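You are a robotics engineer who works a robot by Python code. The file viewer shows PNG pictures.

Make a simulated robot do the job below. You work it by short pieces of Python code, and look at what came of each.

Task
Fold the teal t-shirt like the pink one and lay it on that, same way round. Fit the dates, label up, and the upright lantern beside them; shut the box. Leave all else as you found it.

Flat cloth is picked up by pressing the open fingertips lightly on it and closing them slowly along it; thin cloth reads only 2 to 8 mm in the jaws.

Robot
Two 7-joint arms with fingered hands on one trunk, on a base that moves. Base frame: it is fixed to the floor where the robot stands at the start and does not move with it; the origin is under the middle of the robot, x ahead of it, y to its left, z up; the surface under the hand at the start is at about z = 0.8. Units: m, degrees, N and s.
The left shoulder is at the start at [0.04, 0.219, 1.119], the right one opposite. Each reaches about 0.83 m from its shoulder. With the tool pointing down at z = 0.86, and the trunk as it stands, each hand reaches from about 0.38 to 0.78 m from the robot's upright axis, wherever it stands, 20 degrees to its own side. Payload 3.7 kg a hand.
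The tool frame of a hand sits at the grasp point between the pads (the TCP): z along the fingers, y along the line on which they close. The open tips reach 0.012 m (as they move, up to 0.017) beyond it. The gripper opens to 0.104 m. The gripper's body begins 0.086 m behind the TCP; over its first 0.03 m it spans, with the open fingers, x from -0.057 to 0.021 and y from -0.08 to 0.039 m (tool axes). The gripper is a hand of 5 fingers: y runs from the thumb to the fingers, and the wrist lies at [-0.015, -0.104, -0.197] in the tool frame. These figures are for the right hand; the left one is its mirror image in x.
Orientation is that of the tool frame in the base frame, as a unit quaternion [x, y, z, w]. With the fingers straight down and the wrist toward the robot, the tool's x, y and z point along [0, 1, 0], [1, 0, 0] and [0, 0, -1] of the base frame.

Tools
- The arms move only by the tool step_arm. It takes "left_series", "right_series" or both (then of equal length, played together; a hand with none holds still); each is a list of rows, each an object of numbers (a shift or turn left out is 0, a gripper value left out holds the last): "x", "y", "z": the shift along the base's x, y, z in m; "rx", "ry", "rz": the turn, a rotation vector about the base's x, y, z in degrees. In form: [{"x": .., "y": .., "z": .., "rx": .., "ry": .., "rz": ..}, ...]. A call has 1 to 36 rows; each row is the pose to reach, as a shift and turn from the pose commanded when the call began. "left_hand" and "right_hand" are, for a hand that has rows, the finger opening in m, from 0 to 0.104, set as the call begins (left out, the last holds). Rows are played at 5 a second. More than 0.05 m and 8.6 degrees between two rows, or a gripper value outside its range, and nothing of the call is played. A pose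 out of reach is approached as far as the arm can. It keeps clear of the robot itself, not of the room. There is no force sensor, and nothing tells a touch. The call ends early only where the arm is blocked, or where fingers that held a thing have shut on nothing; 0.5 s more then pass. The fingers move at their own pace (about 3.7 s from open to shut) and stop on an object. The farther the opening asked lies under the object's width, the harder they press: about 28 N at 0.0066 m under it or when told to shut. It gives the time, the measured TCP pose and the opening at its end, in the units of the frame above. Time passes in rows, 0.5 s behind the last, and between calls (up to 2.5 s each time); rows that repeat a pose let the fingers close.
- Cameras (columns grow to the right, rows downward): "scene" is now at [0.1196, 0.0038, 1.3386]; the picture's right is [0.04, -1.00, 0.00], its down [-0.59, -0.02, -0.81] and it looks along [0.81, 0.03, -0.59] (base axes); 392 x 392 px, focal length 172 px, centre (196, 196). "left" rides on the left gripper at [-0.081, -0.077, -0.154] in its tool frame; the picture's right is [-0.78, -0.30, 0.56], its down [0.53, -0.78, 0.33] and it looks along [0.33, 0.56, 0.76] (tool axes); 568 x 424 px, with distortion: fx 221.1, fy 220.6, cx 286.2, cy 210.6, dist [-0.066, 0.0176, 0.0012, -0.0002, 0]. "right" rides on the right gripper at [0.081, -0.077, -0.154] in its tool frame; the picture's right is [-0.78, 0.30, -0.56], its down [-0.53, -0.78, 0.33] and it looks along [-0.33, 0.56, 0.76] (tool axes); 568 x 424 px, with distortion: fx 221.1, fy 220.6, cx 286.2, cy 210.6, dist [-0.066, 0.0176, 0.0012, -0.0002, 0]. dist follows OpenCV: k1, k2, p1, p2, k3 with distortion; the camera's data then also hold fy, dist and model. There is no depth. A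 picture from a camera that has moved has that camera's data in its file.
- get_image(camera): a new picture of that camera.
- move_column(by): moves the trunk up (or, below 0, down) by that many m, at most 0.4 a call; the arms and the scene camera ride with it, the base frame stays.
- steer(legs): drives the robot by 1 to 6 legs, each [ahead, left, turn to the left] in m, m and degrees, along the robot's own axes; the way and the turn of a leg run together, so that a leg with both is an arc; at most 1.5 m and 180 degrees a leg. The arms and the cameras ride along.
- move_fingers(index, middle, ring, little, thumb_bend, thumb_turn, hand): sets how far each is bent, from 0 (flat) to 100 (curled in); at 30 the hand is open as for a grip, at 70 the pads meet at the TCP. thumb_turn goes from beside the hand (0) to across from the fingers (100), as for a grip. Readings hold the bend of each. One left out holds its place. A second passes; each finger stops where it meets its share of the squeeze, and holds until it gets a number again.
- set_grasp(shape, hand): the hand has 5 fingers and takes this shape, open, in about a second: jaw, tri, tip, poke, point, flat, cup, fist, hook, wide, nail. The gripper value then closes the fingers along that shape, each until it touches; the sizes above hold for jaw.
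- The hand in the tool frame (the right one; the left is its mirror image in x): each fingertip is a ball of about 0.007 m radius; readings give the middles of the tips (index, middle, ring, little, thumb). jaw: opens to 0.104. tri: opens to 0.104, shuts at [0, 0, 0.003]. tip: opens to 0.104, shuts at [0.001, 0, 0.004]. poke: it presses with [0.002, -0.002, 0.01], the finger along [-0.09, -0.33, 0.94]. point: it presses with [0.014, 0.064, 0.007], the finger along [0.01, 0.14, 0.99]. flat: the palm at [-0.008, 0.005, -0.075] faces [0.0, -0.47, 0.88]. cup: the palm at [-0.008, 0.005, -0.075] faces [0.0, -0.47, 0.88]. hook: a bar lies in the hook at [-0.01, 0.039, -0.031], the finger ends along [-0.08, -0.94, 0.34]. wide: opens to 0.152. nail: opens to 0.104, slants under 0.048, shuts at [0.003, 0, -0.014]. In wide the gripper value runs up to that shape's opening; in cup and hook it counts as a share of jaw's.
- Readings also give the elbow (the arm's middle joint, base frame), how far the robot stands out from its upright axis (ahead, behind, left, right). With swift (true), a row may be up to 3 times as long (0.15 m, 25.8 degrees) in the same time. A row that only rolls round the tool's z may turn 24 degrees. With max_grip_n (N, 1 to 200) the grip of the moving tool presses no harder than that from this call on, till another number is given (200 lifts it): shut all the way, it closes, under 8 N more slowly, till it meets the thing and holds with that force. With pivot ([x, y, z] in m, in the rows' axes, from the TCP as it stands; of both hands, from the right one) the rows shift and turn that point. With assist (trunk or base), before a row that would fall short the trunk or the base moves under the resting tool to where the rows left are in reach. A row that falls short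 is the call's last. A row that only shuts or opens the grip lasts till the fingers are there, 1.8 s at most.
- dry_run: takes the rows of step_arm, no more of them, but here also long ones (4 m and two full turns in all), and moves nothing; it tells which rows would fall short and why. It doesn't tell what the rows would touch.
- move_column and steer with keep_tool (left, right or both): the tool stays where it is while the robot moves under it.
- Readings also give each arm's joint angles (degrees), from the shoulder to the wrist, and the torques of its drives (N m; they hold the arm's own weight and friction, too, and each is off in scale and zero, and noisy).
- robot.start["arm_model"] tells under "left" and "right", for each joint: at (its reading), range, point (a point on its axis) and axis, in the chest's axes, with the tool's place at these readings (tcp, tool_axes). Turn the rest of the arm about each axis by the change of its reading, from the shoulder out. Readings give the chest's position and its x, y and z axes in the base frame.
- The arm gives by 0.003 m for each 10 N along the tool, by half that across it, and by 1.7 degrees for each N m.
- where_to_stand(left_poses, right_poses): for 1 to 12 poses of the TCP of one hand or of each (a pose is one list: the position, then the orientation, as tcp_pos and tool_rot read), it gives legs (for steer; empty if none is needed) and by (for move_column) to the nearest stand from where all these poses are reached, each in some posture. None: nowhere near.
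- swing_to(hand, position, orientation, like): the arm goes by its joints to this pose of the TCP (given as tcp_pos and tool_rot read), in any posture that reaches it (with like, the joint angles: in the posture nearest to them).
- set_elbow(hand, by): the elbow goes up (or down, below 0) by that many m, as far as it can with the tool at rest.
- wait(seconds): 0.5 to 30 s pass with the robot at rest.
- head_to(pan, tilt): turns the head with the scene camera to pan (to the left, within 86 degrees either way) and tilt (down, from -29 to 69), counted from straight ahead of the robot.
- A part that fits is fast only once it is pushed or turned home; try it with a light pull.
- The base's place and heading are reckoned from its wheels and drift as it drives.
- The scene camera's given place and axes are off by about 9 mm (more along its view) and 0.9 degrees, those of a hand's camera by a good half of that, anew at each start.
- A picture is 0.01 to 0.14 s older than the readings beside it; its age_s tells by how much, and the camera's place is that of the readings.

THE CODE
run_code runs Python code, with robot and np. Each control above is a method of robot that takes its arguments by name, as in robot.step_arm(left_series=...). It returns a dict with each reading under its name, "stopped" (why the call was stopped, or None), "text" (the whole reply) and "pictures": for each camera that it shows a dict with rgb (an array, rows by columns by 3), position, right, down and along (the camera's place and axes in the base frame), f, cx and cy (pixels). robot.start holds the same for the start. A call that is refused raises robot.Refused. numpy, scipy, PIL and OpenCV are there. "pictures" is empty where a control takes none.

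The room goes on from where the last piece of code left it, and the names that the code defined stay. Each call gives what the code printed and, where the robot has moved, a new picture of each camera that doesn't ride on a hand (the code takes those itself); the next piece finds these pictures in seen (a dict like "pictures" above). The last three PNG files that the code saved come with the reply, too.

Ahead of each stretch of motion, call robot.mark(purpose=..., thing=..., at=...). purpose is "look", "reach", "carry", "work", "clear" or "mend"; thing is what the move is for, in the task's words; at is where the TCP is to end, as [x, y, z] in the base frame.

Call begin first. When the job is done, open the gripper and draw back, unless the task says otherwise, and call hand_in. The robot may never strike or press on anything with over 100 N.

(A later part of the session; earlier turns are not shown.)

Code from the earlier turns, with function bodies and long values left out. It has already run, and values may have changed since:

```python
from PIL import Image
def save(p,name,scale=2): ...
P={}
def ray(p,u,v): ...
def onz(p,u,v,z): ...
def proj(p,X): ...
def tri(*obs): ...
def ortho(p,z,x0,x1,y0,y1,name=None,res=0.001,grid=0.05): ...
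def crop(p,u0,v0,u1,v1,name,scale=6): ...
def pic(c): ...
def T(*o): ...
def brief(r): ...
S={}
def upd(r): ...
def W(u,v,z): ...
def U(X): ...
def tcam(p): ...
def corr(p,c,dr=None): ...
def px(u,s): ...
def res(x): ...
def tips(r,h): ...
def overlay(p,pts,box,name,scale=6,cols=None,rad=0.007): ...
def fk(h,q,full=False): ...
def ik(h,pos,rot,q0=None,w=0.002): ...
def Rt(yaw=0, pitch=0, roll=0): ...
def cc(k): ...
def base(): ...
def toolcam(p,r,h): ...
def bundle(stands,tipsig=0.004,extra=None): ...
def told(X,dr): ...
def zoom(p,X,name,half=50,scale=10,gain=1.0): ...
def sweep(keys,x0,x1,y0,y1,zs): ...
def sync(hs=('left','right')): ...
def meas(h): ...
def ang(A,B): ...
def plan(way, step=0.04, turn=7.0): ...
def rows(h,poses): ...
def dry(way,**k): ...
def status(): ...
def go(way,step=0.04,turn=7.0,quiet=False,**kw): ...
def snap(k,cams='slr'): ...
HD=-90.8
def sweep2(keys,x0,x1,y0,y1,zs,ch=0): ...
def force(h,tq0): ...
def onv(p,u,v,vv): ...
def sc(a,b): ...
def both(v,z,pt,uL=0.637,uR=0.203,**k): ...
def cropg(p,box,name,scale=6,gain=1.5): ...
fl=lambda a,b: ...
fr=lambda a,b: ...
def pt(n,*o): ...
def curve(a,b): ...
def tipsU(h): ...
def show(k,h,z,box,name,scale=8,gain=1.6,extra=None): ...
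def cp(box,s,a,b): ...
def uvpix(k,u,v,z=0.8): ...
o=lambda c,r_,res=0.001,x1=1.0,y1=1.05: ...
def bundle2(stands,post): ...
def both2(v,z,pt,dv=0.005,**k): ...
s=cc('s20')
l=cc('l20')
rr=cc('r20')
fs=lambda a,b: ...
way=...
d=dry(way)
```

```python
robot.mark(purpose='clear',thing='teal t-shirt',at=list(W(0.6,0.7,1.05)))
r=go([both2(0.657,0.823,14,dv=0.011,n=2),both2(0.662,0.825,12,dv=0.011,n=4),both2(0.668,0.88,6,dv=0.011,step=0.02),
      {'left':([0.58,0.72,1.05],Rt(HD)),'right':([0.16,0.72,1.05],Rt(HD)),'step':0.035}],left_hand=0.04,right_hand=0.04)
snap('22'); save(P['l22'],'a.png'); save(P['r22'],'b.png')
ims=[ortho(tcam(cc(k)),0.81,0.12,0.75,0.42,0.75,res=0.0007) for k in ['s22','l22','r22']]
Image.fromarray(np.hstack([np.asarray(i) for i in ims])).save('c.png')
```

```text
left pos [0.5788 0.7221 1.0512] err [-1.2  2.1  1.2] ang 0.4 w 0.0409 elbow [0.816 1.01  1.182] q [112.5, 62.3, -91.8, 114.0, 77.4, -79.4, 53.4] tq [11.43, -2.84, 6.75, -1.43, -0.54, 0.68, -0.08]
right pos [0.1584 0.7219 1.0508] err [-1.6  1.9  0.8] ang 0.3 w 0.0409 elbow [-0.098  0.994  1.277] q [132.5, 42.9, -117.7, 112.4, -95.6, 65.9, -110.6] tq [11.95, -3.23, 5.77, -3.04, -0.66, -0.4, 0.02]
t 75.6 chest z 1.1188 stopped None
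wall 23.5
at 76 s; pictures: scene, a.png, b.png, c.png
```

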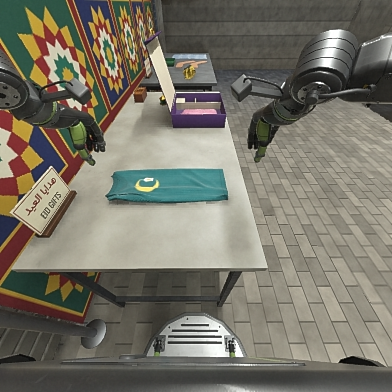

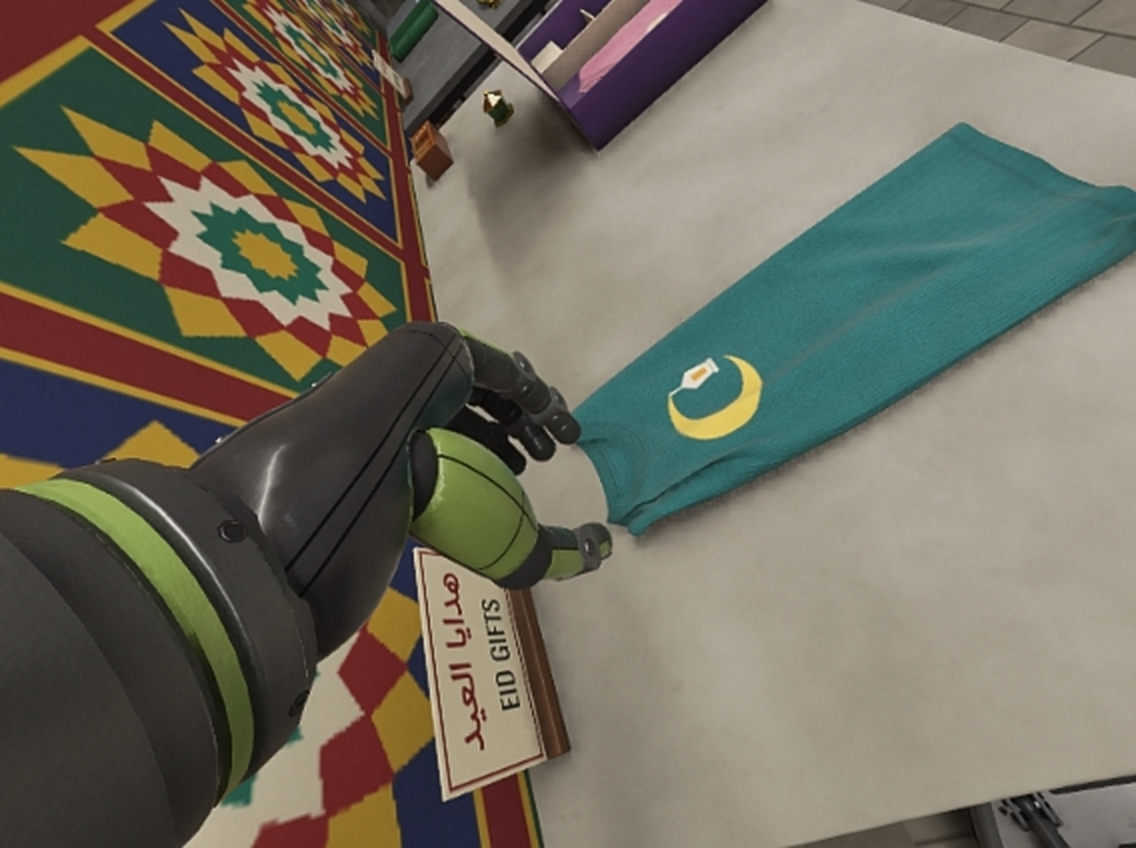

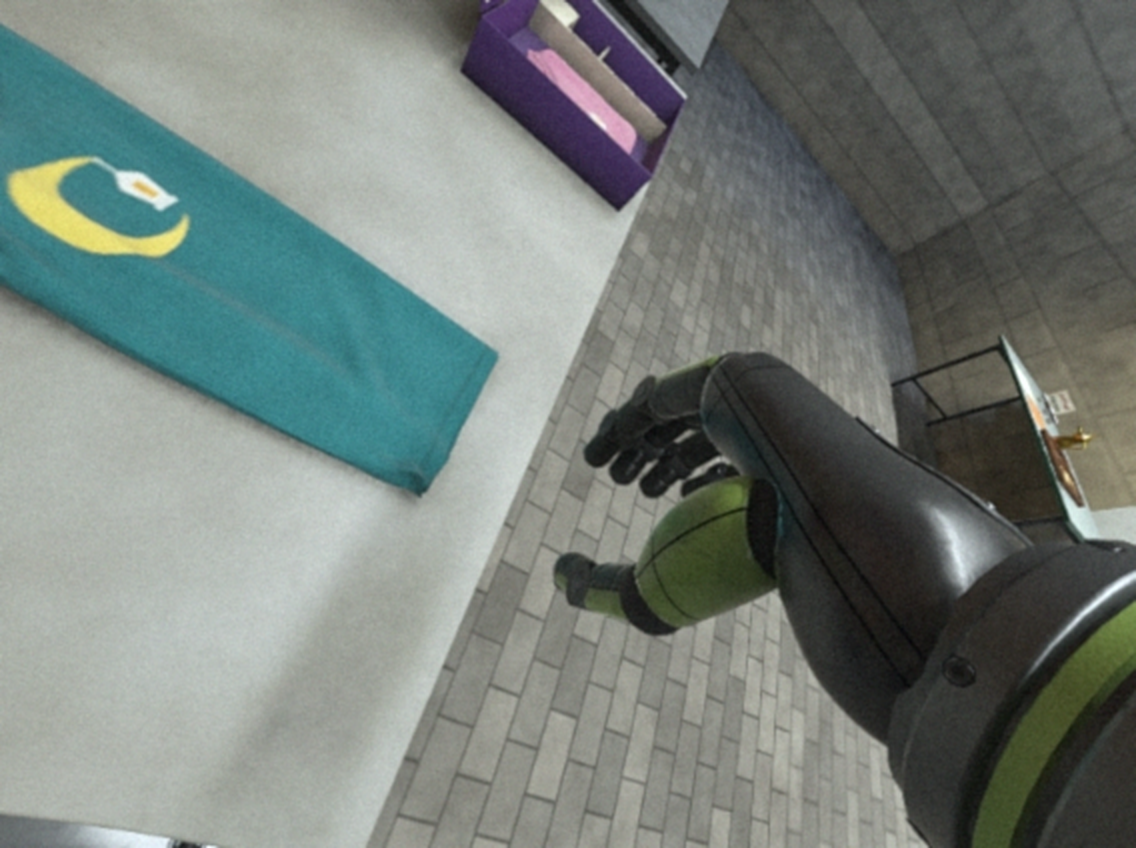

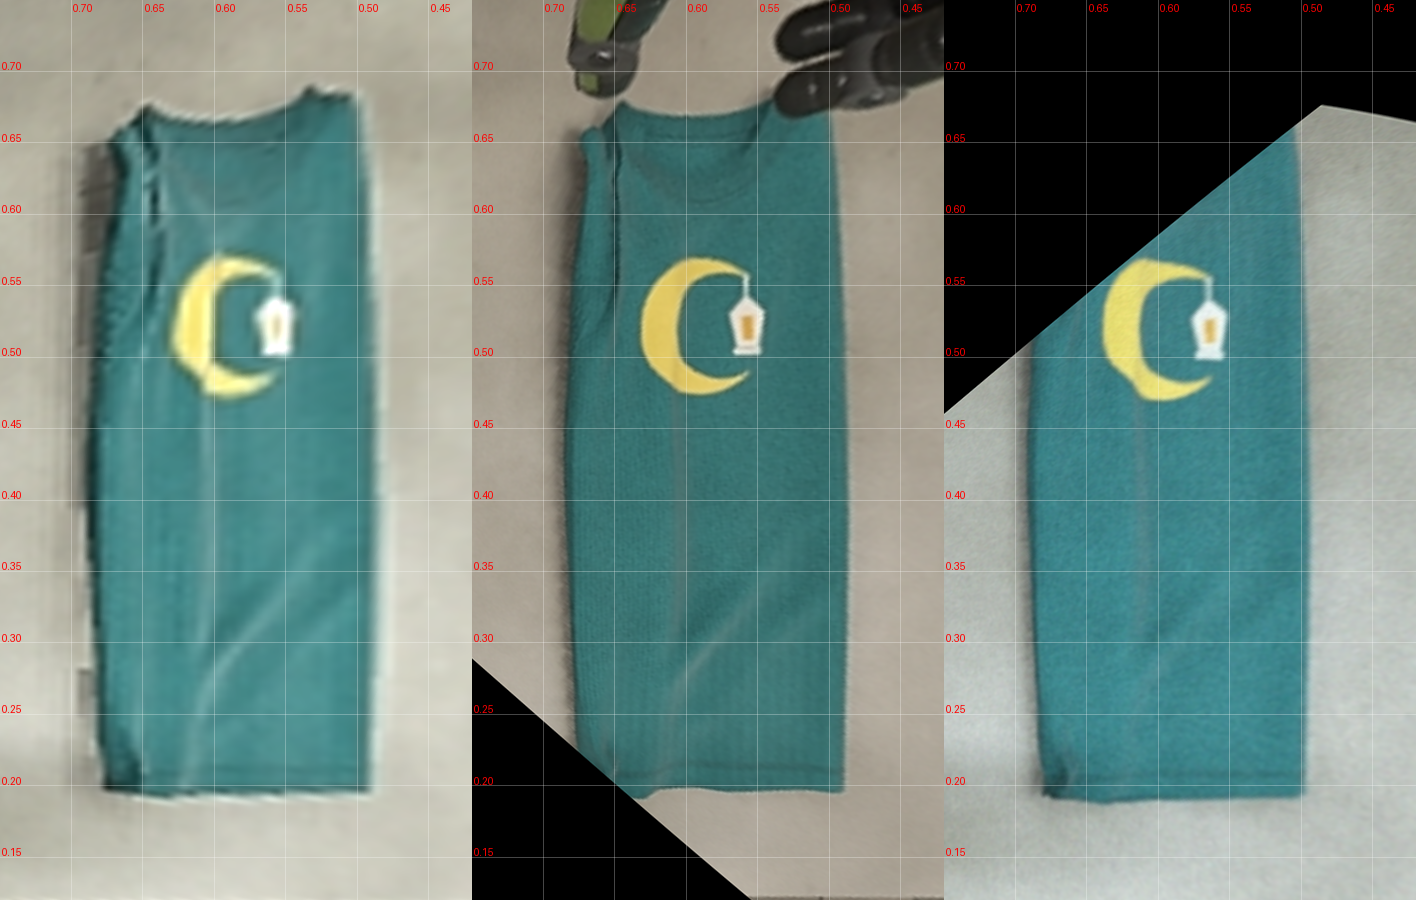

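```python
for h,sg in(('left',1),('right',-1)):
    q=np.array(S[h+'_joint angles'])
    for x,z,ptc,ro in [(0.675,0.813,3,12),(0.675,1.15,5,12),(0.68,1.04,5,12),(0.445,0.84,-8,12)]:
        q,e,a=ik(h,np.array([x,sg*0.076,z-1.1185]),Rt(0,ptc,-sg*ro),q)
        print(h,x,z,q.round(0),round(e,4),round(a,1),fk(h,q,True)[2][3].round(3),(Rt(0,ptc,-sg*ro)@np.array([-sg*0.081,-0.077,-0.154])).round(3))
robot.mark(purpose='reach',thing='teal t-shirt',at=list(W(0.25,0.84,1.05)))
r=upd(robot.steer(legs=[[-0.04,-0.2,0.0],[0.0,-0.38*np.pi/2,90.5],[0,-0.27,0]])); print(r['stopped'],base()); sync()
snap('23')
ims=[ortho(tcam(cc(k)),0.81,0.08,0.75,0.42,0.78,res=0.0007) for k in ['s23','l23','r23']]
Image.fromarray(np.hstack([np.asarray(i) for i in ims])).save('c.png'); save(P['s23'],'a.png',3)
```

```text
left 0.675 0.813 [ 80.  20. -96.  62.  59. -42.  61.] 0.0 0.0 [ 0.338  0.31  -0.054] [-0.086 -0.047  0.163]
left 0.675 1.15 [109.  16. -82.  53.  79. -72.  42.] 0.0 0.0 [0.331 0.289 0.103] [-0.091 -0.047  0.16 ]
left 0.68 1.04 [ 99.  21. -86.  64.  72. -63.  51.] 0.0 0.0 [0.337 0.316 0.048] [-0.091 -0.047  0.16 ]
left 0.445 0.84 [ 80.  41. -93. 118.  50. -70.  89.] 0.0 0.0 [ 0.287  0.412 -0.046] [-0.053 -0.047  0.177]
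right 0.675 0.813 [  91.   17. -120.   62. -109.   32. -110.] 0.0 0.0 [ 0.347 -0.294 -0.002] [-0.086  0.047  0.163]
right 0.675 1.15 [ 117.   16. -101.   53.  -85.   63. -137.] 0.0 0.0 [ 0.317 -0.288  0.137] [-0.091  0.047  0.16 ]
right 0.68 1.04 [ 109.   20. -106.   64.  -94.   52. -127.] 0.0 0.0 [ 0.328 -0.312  0.095] [-0.091  0.047  0.16 ]
right 0.445 0.84 [  94.   39. -110.  118. -127.   61.  -83.] 0.0 0.0 [ 0.298 -0.403  0.011] [-0.053  0.047  0.177]
None [-0.24510008  0.62867508  1.        ]
at 83 s; pictures: scene, c.png, a.png
```

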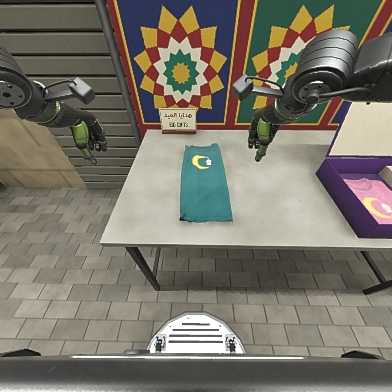

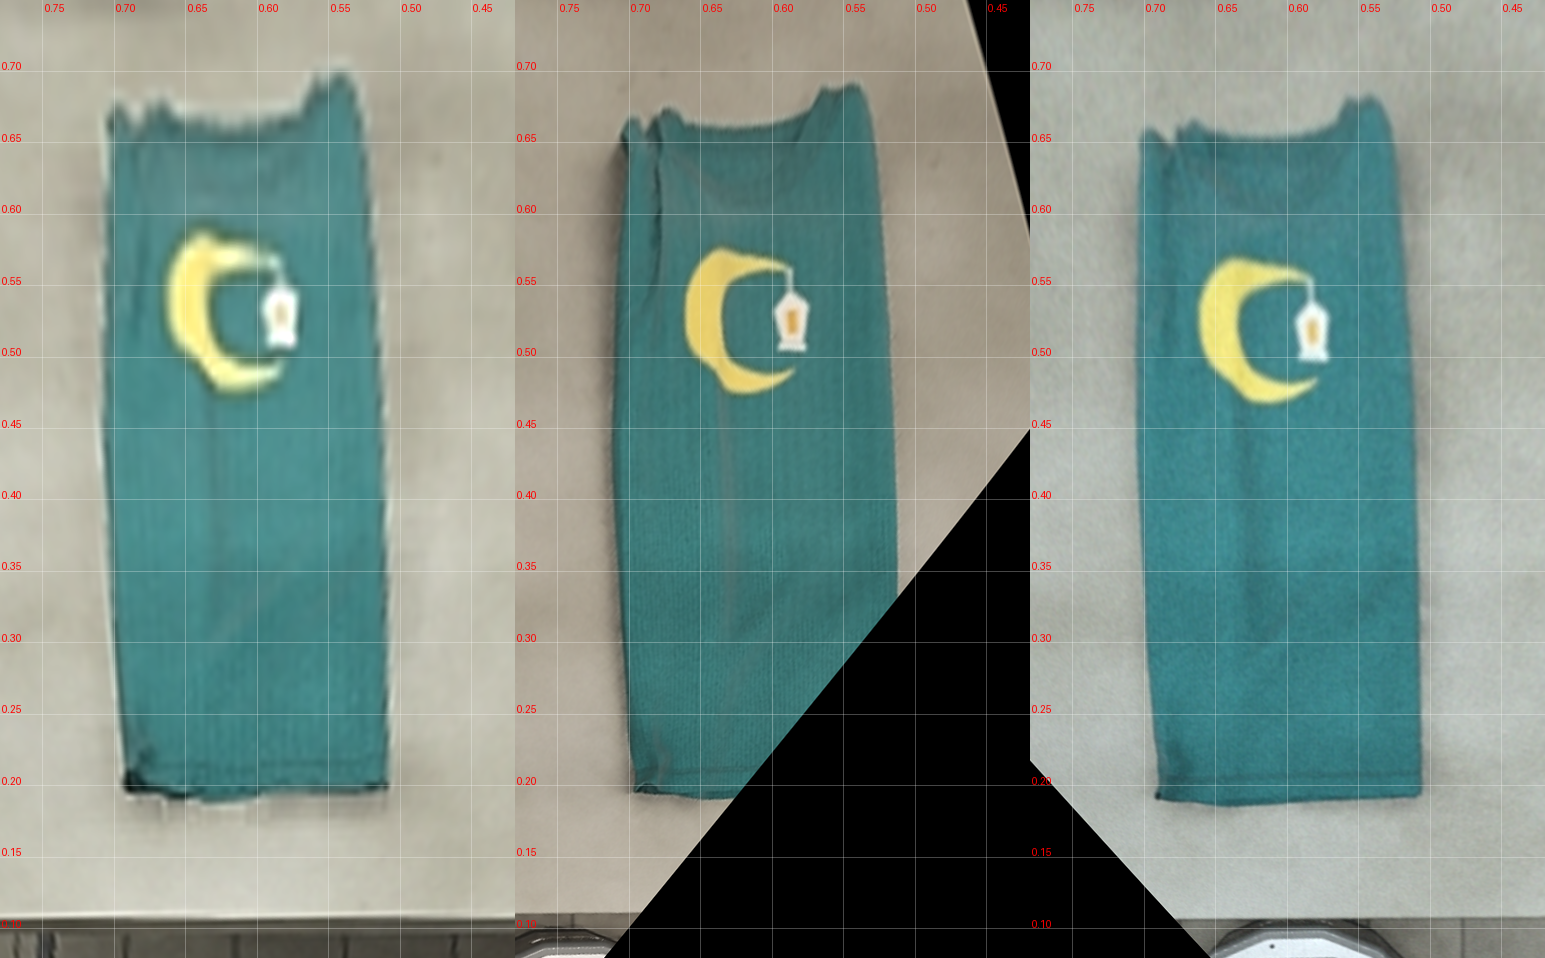

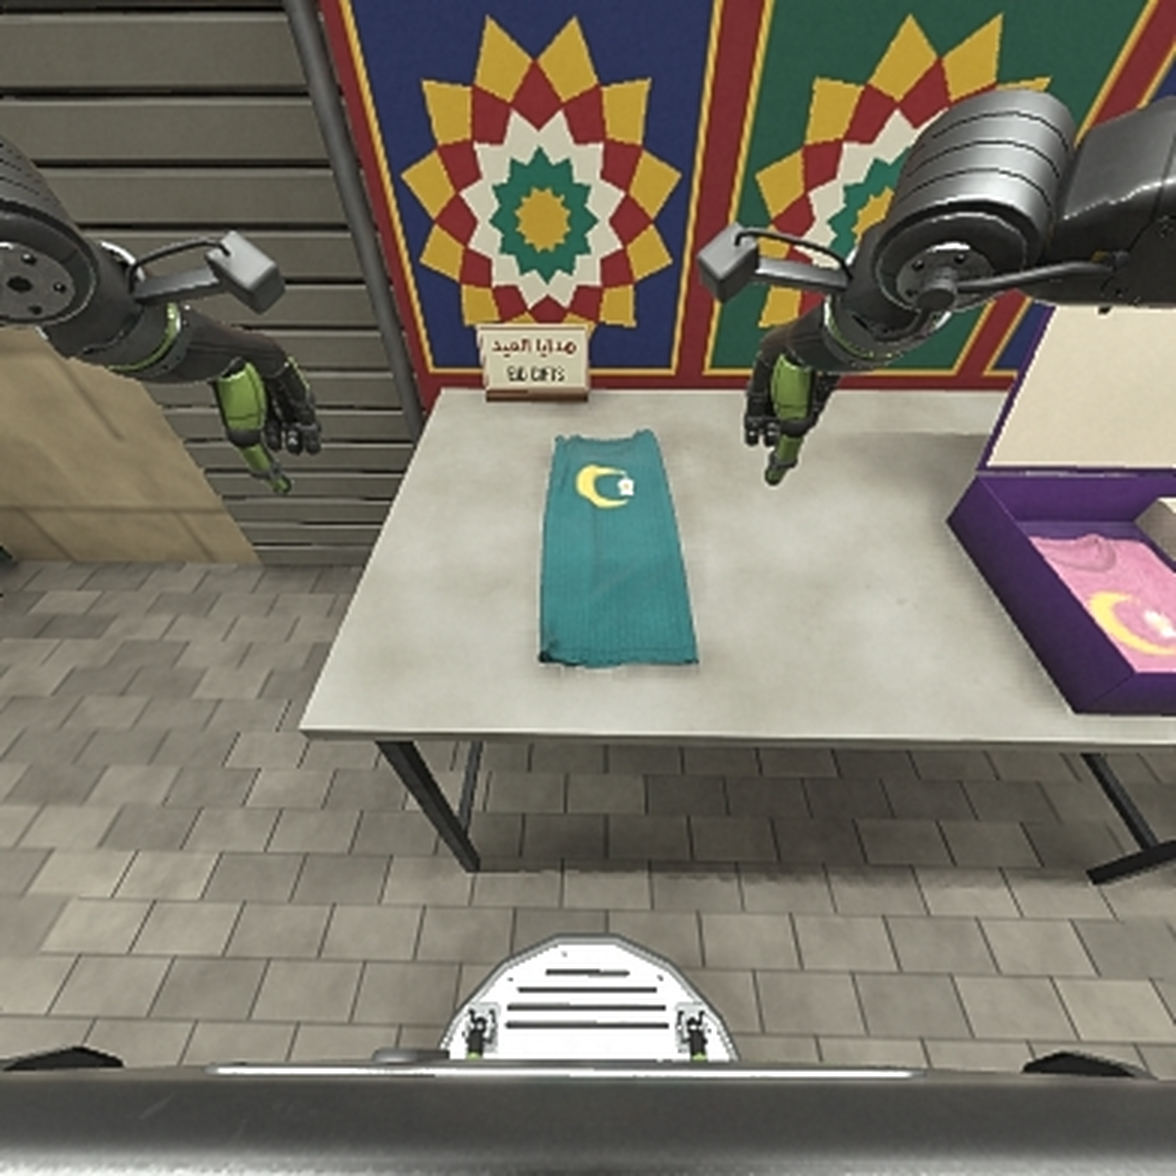

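```python
def pair(u,vc,z,pt,half=0.077,rl=13,rr_=13,yaw=2.0,**k):
    d=np.array([-np.sin(np.radians(yaw)),np.cos(np.radians(yaw)),0])*half; c=np.array([u,vc,z])
    return dict(left=(c+d,Rt(yaw+k.pop('yl',0),pt,-rl)),right=(c-d,Rt(yaw+k.pop('yr',0),pt,rr_)),**k)
way=[pair(0.40,0.6115,0.92,3,half=0.09),pair(0.427,0.6115,0.85,3,step=0.025)]
d=dry(way+[pair(0.427,0.6115,0.813,3),pair(0.427,0.6115,1.15,3)])
```

```text
22 rows: every row is in reach
left fingertips at the last pose, as now bent (base frame): [[0.333, 0.749, 1.149], [0.33, 0.765, 1.145], [0.326, 0.782, 1.145], [0.325, 0.799, 1.154], [0.278, 0.744, 1.145]]
right fingertips at the last pose, as now bent (base frame): [[0.361, 0.611, 1.149], [0.364, 0.595, 1.145], [0.369, 0.578, 1.145], [0.373, 0.561, 1.154], [0.308, 0.594, 1.146]]
at 83 s; pictures: scene
```

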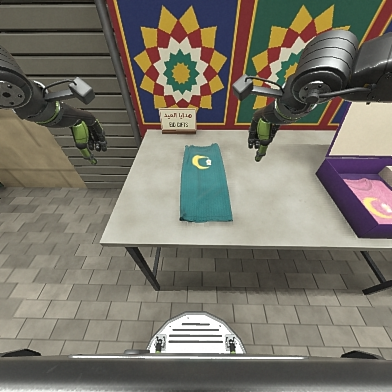

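```python
robot.mark(purpose='reach',thing='teal t-shirt',at=list(W(0.427,0.688,0.813)))
r=go(way,left_hand=0.044,right_hand=0.044)
snap('24'); show('l24','left',0.804,(235,130,435,320),'a.png',6); show('r24','right',0.804,(150,140,350,330),'b.png',6); cropg(P['s24'],(130,100,290,240),'c.png',7,1.2)
print(tipsU('left').round(4),tipsU('right').round(4))
```

```text
left pos [0.4248 0.6892 0.8499] err [ 0.5  0.8 -0.1] ang 0.2 w 0.0439 elbow [0.094 0.941 1.085] q [83.6, 19.4, -95.8, 66.8, 57.7, -47.5, 66.5] tq [18.16, 0.02, 6.63, -0.37, -0.3, 0.82, -0.14]
right pos [0.4304 0.5352 0.85  ] err [0.7 0.7 0. ] ang 0.2 w 0.0439 elbow [0.097 0.304 1.14 ] q [95.4, 23.7, -118.1, 68.7, -106.0, 32.4, -114.9] tq [18.01, -0.78, 5.82, -1.93, -0.32, -0.63, 0.0]
t 86.6 chest z 1.1208 stopped None
wall 3.0
[[0.4547 0.6836 0.8486]
 [0.4535 0.7002 0.8459]
 [0.4531 0.7172 0.8441]
 [0.4544 0.7336 0.8534]
 [0.3951 0.6874 0.8447]] [[0.4594 0.5424 0.8489]
 [0.4597 0.5262 0.8452]
 [0.4607 0.5082 0.8455]
 [0.4632 0.4916 0.8538]
 [0.4002 0.5346 0.8458]]
at 87 s; pictures: scene, a.png, b.png, c.png
```

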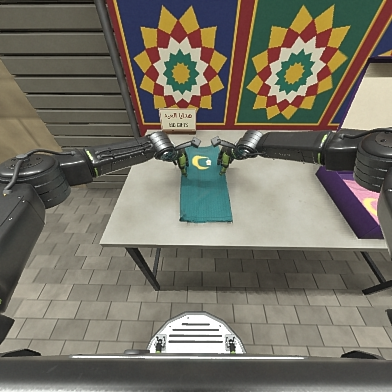

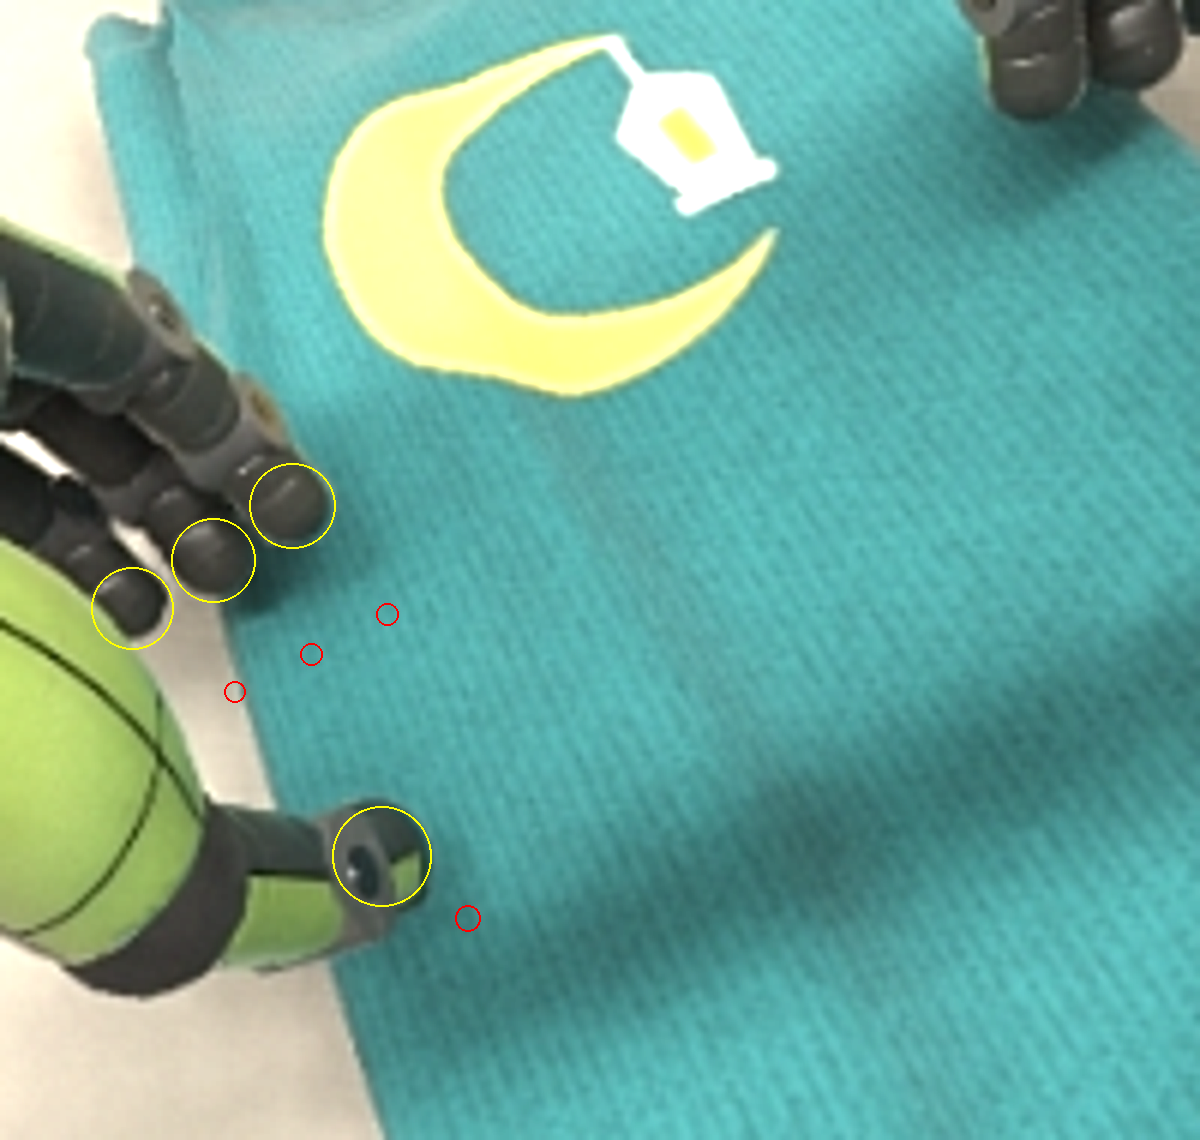

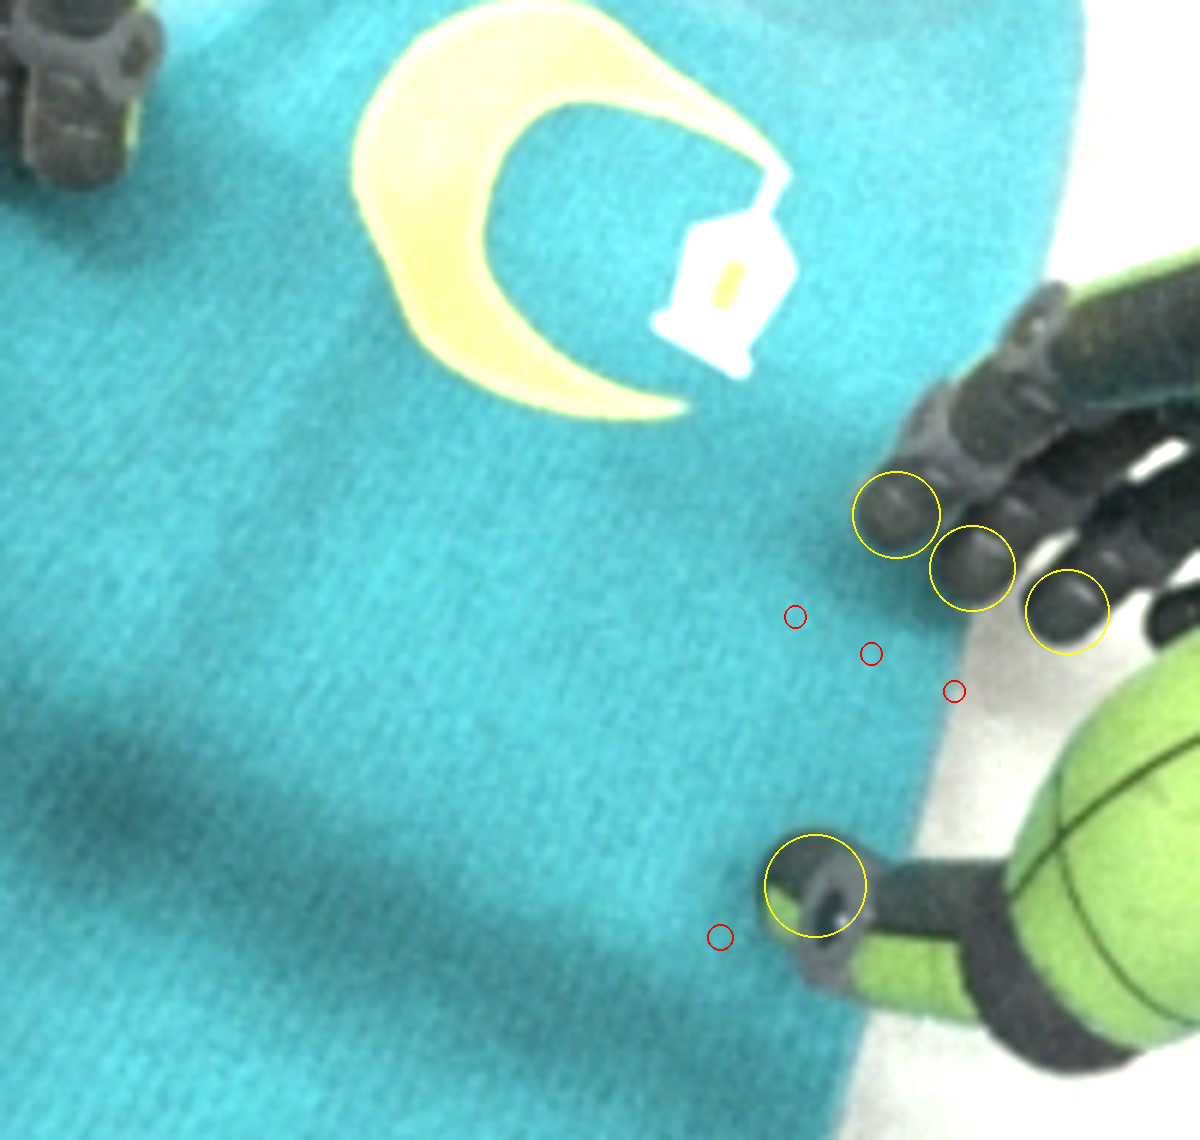

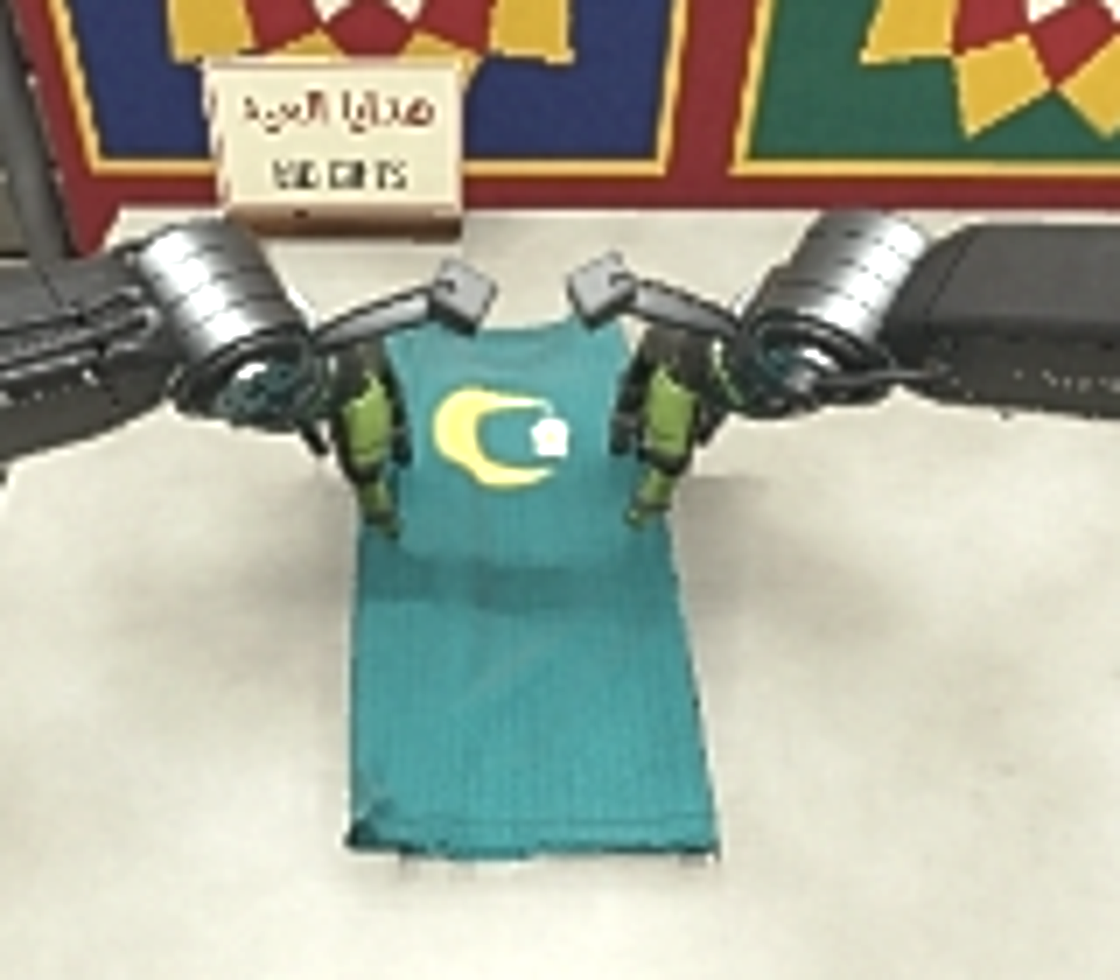

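```python
TQ={h:S[h+'_joint torques'] for h in('left','right')}
r=go([pair(0.427,0.6115,0.826,2.5,step=0.012),pair(0.427,0.6115,0.8115,2.5,step=0.005)])
print([force(h,TQ[h]) for h in TQ]); print(tipsU('left').round(4),tipsU('right').round(4))
snap('25','lr'); show('l25','left',0.802,(235,130,435,320),'a.png',6); show('r25','right',0.802,(150,140,350,330),'b.png',6)
```

```text
left pos [0.4247 0.6895 0.8147] err [0.4 1.  3.2] ang 0.2 w 0.0442 elbow [0.093 0.933 1.07 ] q [81.5, 17.9, -98.6, 63.4, 57.5, -43.5, 67.2] tq [14.76, -0.8, 4.63, -0.2, -0.19, 0.3, -0.26]
right pos [0.4298 0.5353 0.815 ] err [0.2 0.7 3.5] ang 0.3 w 0.0442 elbow [0.101 0.312 1.117] q [91.6, 22.4, -118.6, 65.6, -107.5, 29.9, -114.4] tq [15.04, -0.76, 4.33, -1.26, -0.24, -0.33, -0.08]
t 88.1 chest z 1.1177 stopped None
wall 15.5
[array([-1.1,  1.5,  6.2]), array([ 0.3, -0.1,  4.5])]
[[0.4546 0.6838 0.8132]
 [0.4534 0.7004 0.8105]
 [0.4529 0.7174 0.8087]
 [0.4543 0.7338 0.8179]
 [0.395  0.6876 0.8097]] [[0.4588 0.5425 0.8137]
 [0.4591 0.5263 0.8099]
 [0.4601 0.5083 0.8102]
 [0.4626 0.4917 0.8185]
 [0.3996 0.5347 0.811 ]]
at 88 s; pictures: scene, a.png, b.png
```

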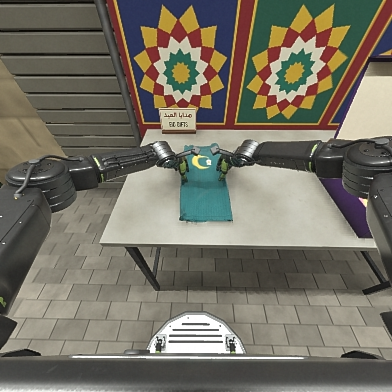

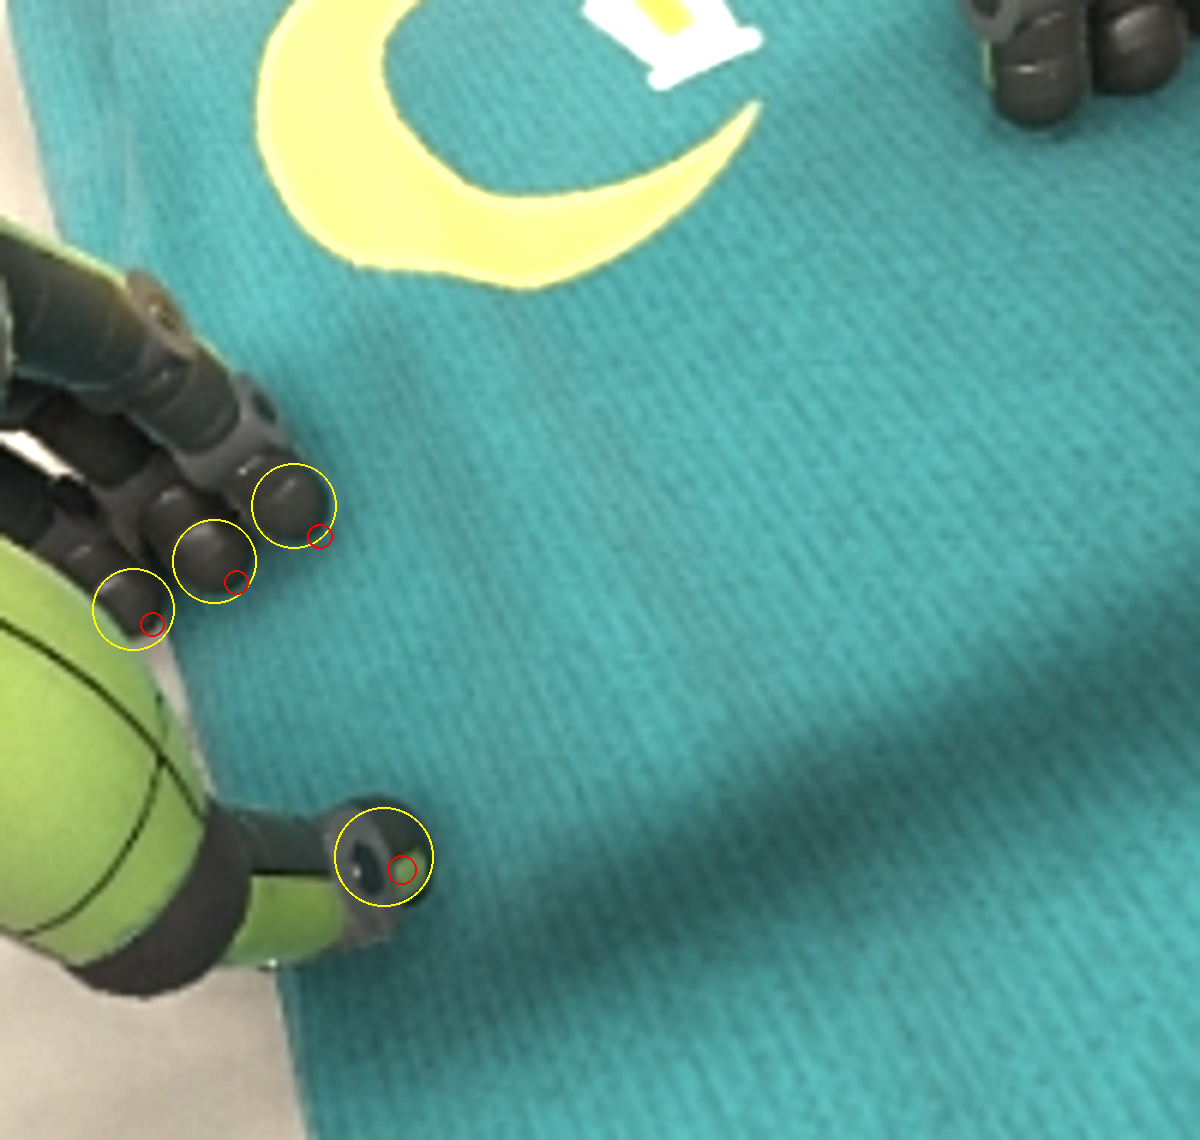

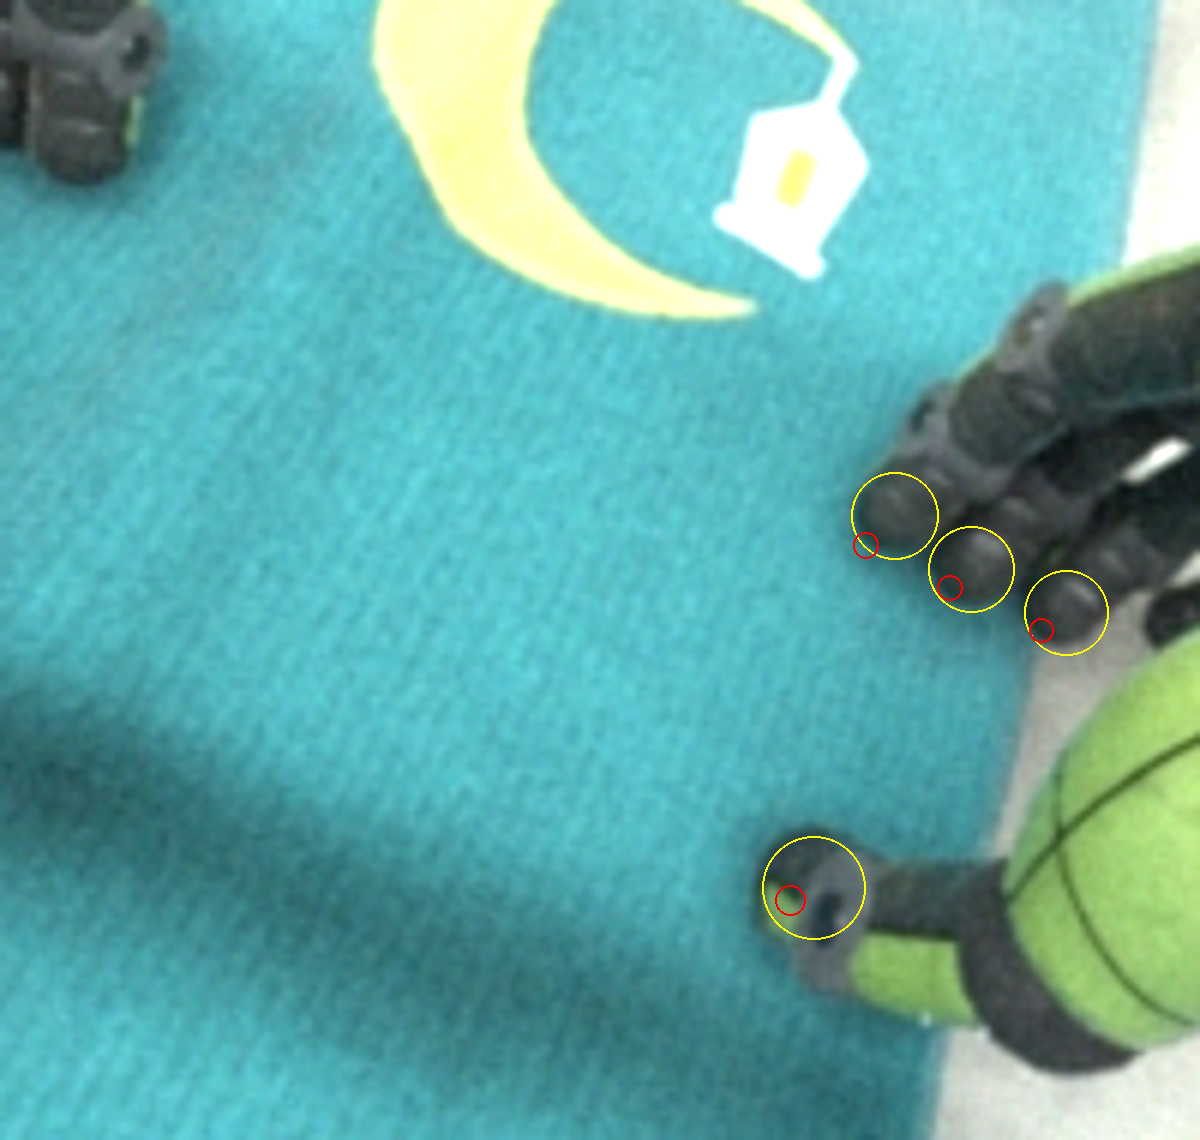

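```python
robot.mark(purpose='work',thing='teal t-shirt',at=list(W(0.427,0.688,0.812)))
r=go([pair(0.427,0.6115,0.8108,3,rl=11,rr_=11.5,n=2),pair(0.427,0.6115,0.8108,6,rl=11,rr_=11.5,n=6),pair(0.427,0.6115,0.8108,6,rl=11,rr_=11.5,n=2)],left_hand=0.0,right_hand=0.0)
print(S['left_fingertips'],S['right_fingertips'])
snap('26'); cropg(P['l26'],(235,100,495,340),'a.png',5); cropg(P['r26'],(90,110,350,350),'b.png',5,1.4); cropg(P['s26'],(130,100,290,240),'c.png',7,1.2)
```

```text
left pos [0.4256 0.6886 0.8159] err [1.3 0.1 5.1] ang 0.3 w 0.0 elbow [0.094 0.935 1.069] q [81.4, 18.2, -99.4, 66.2, 49.7, -44.1, 73.3] tq [13.6, -0.3, 4.06, 0.13, -0.11, 0.02, -0.18]
right pos [0.4308 0.5362 0.8153] err [1.1 1.7 4.5] ang 0.4 w 0.0 elbow [0.1   0.309 1.118] q [91.8, 22.8, -119.2, 68.6, -119.0, 29.8, -104.6] tq [13.75, 0.09, 3.16, -0.88, -0.31, 0.13, -0.07]
t 90.7 chest z 1.1176 stopped None
wall 47.3
[[-0.0059, 0.006, 0.0043], [0.0116, 0.005, 0.0046], [0.0276, -0.0005, 0.0015], [0.0432, 0.0009, -0.0132], [-0.0006, -0.012, 0.0043]] [[0.0066, 0.0038, 0.0034], [-0.0113, 0.0051, 0.0043], [-0.0281, -0.0002, -0.0001], [-0.0421, 0.0022, -0.0119], [0.0005, -0.0128, 0.0028]]
at 91 s; pictures: scene, a.png, b.png, c.png
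```

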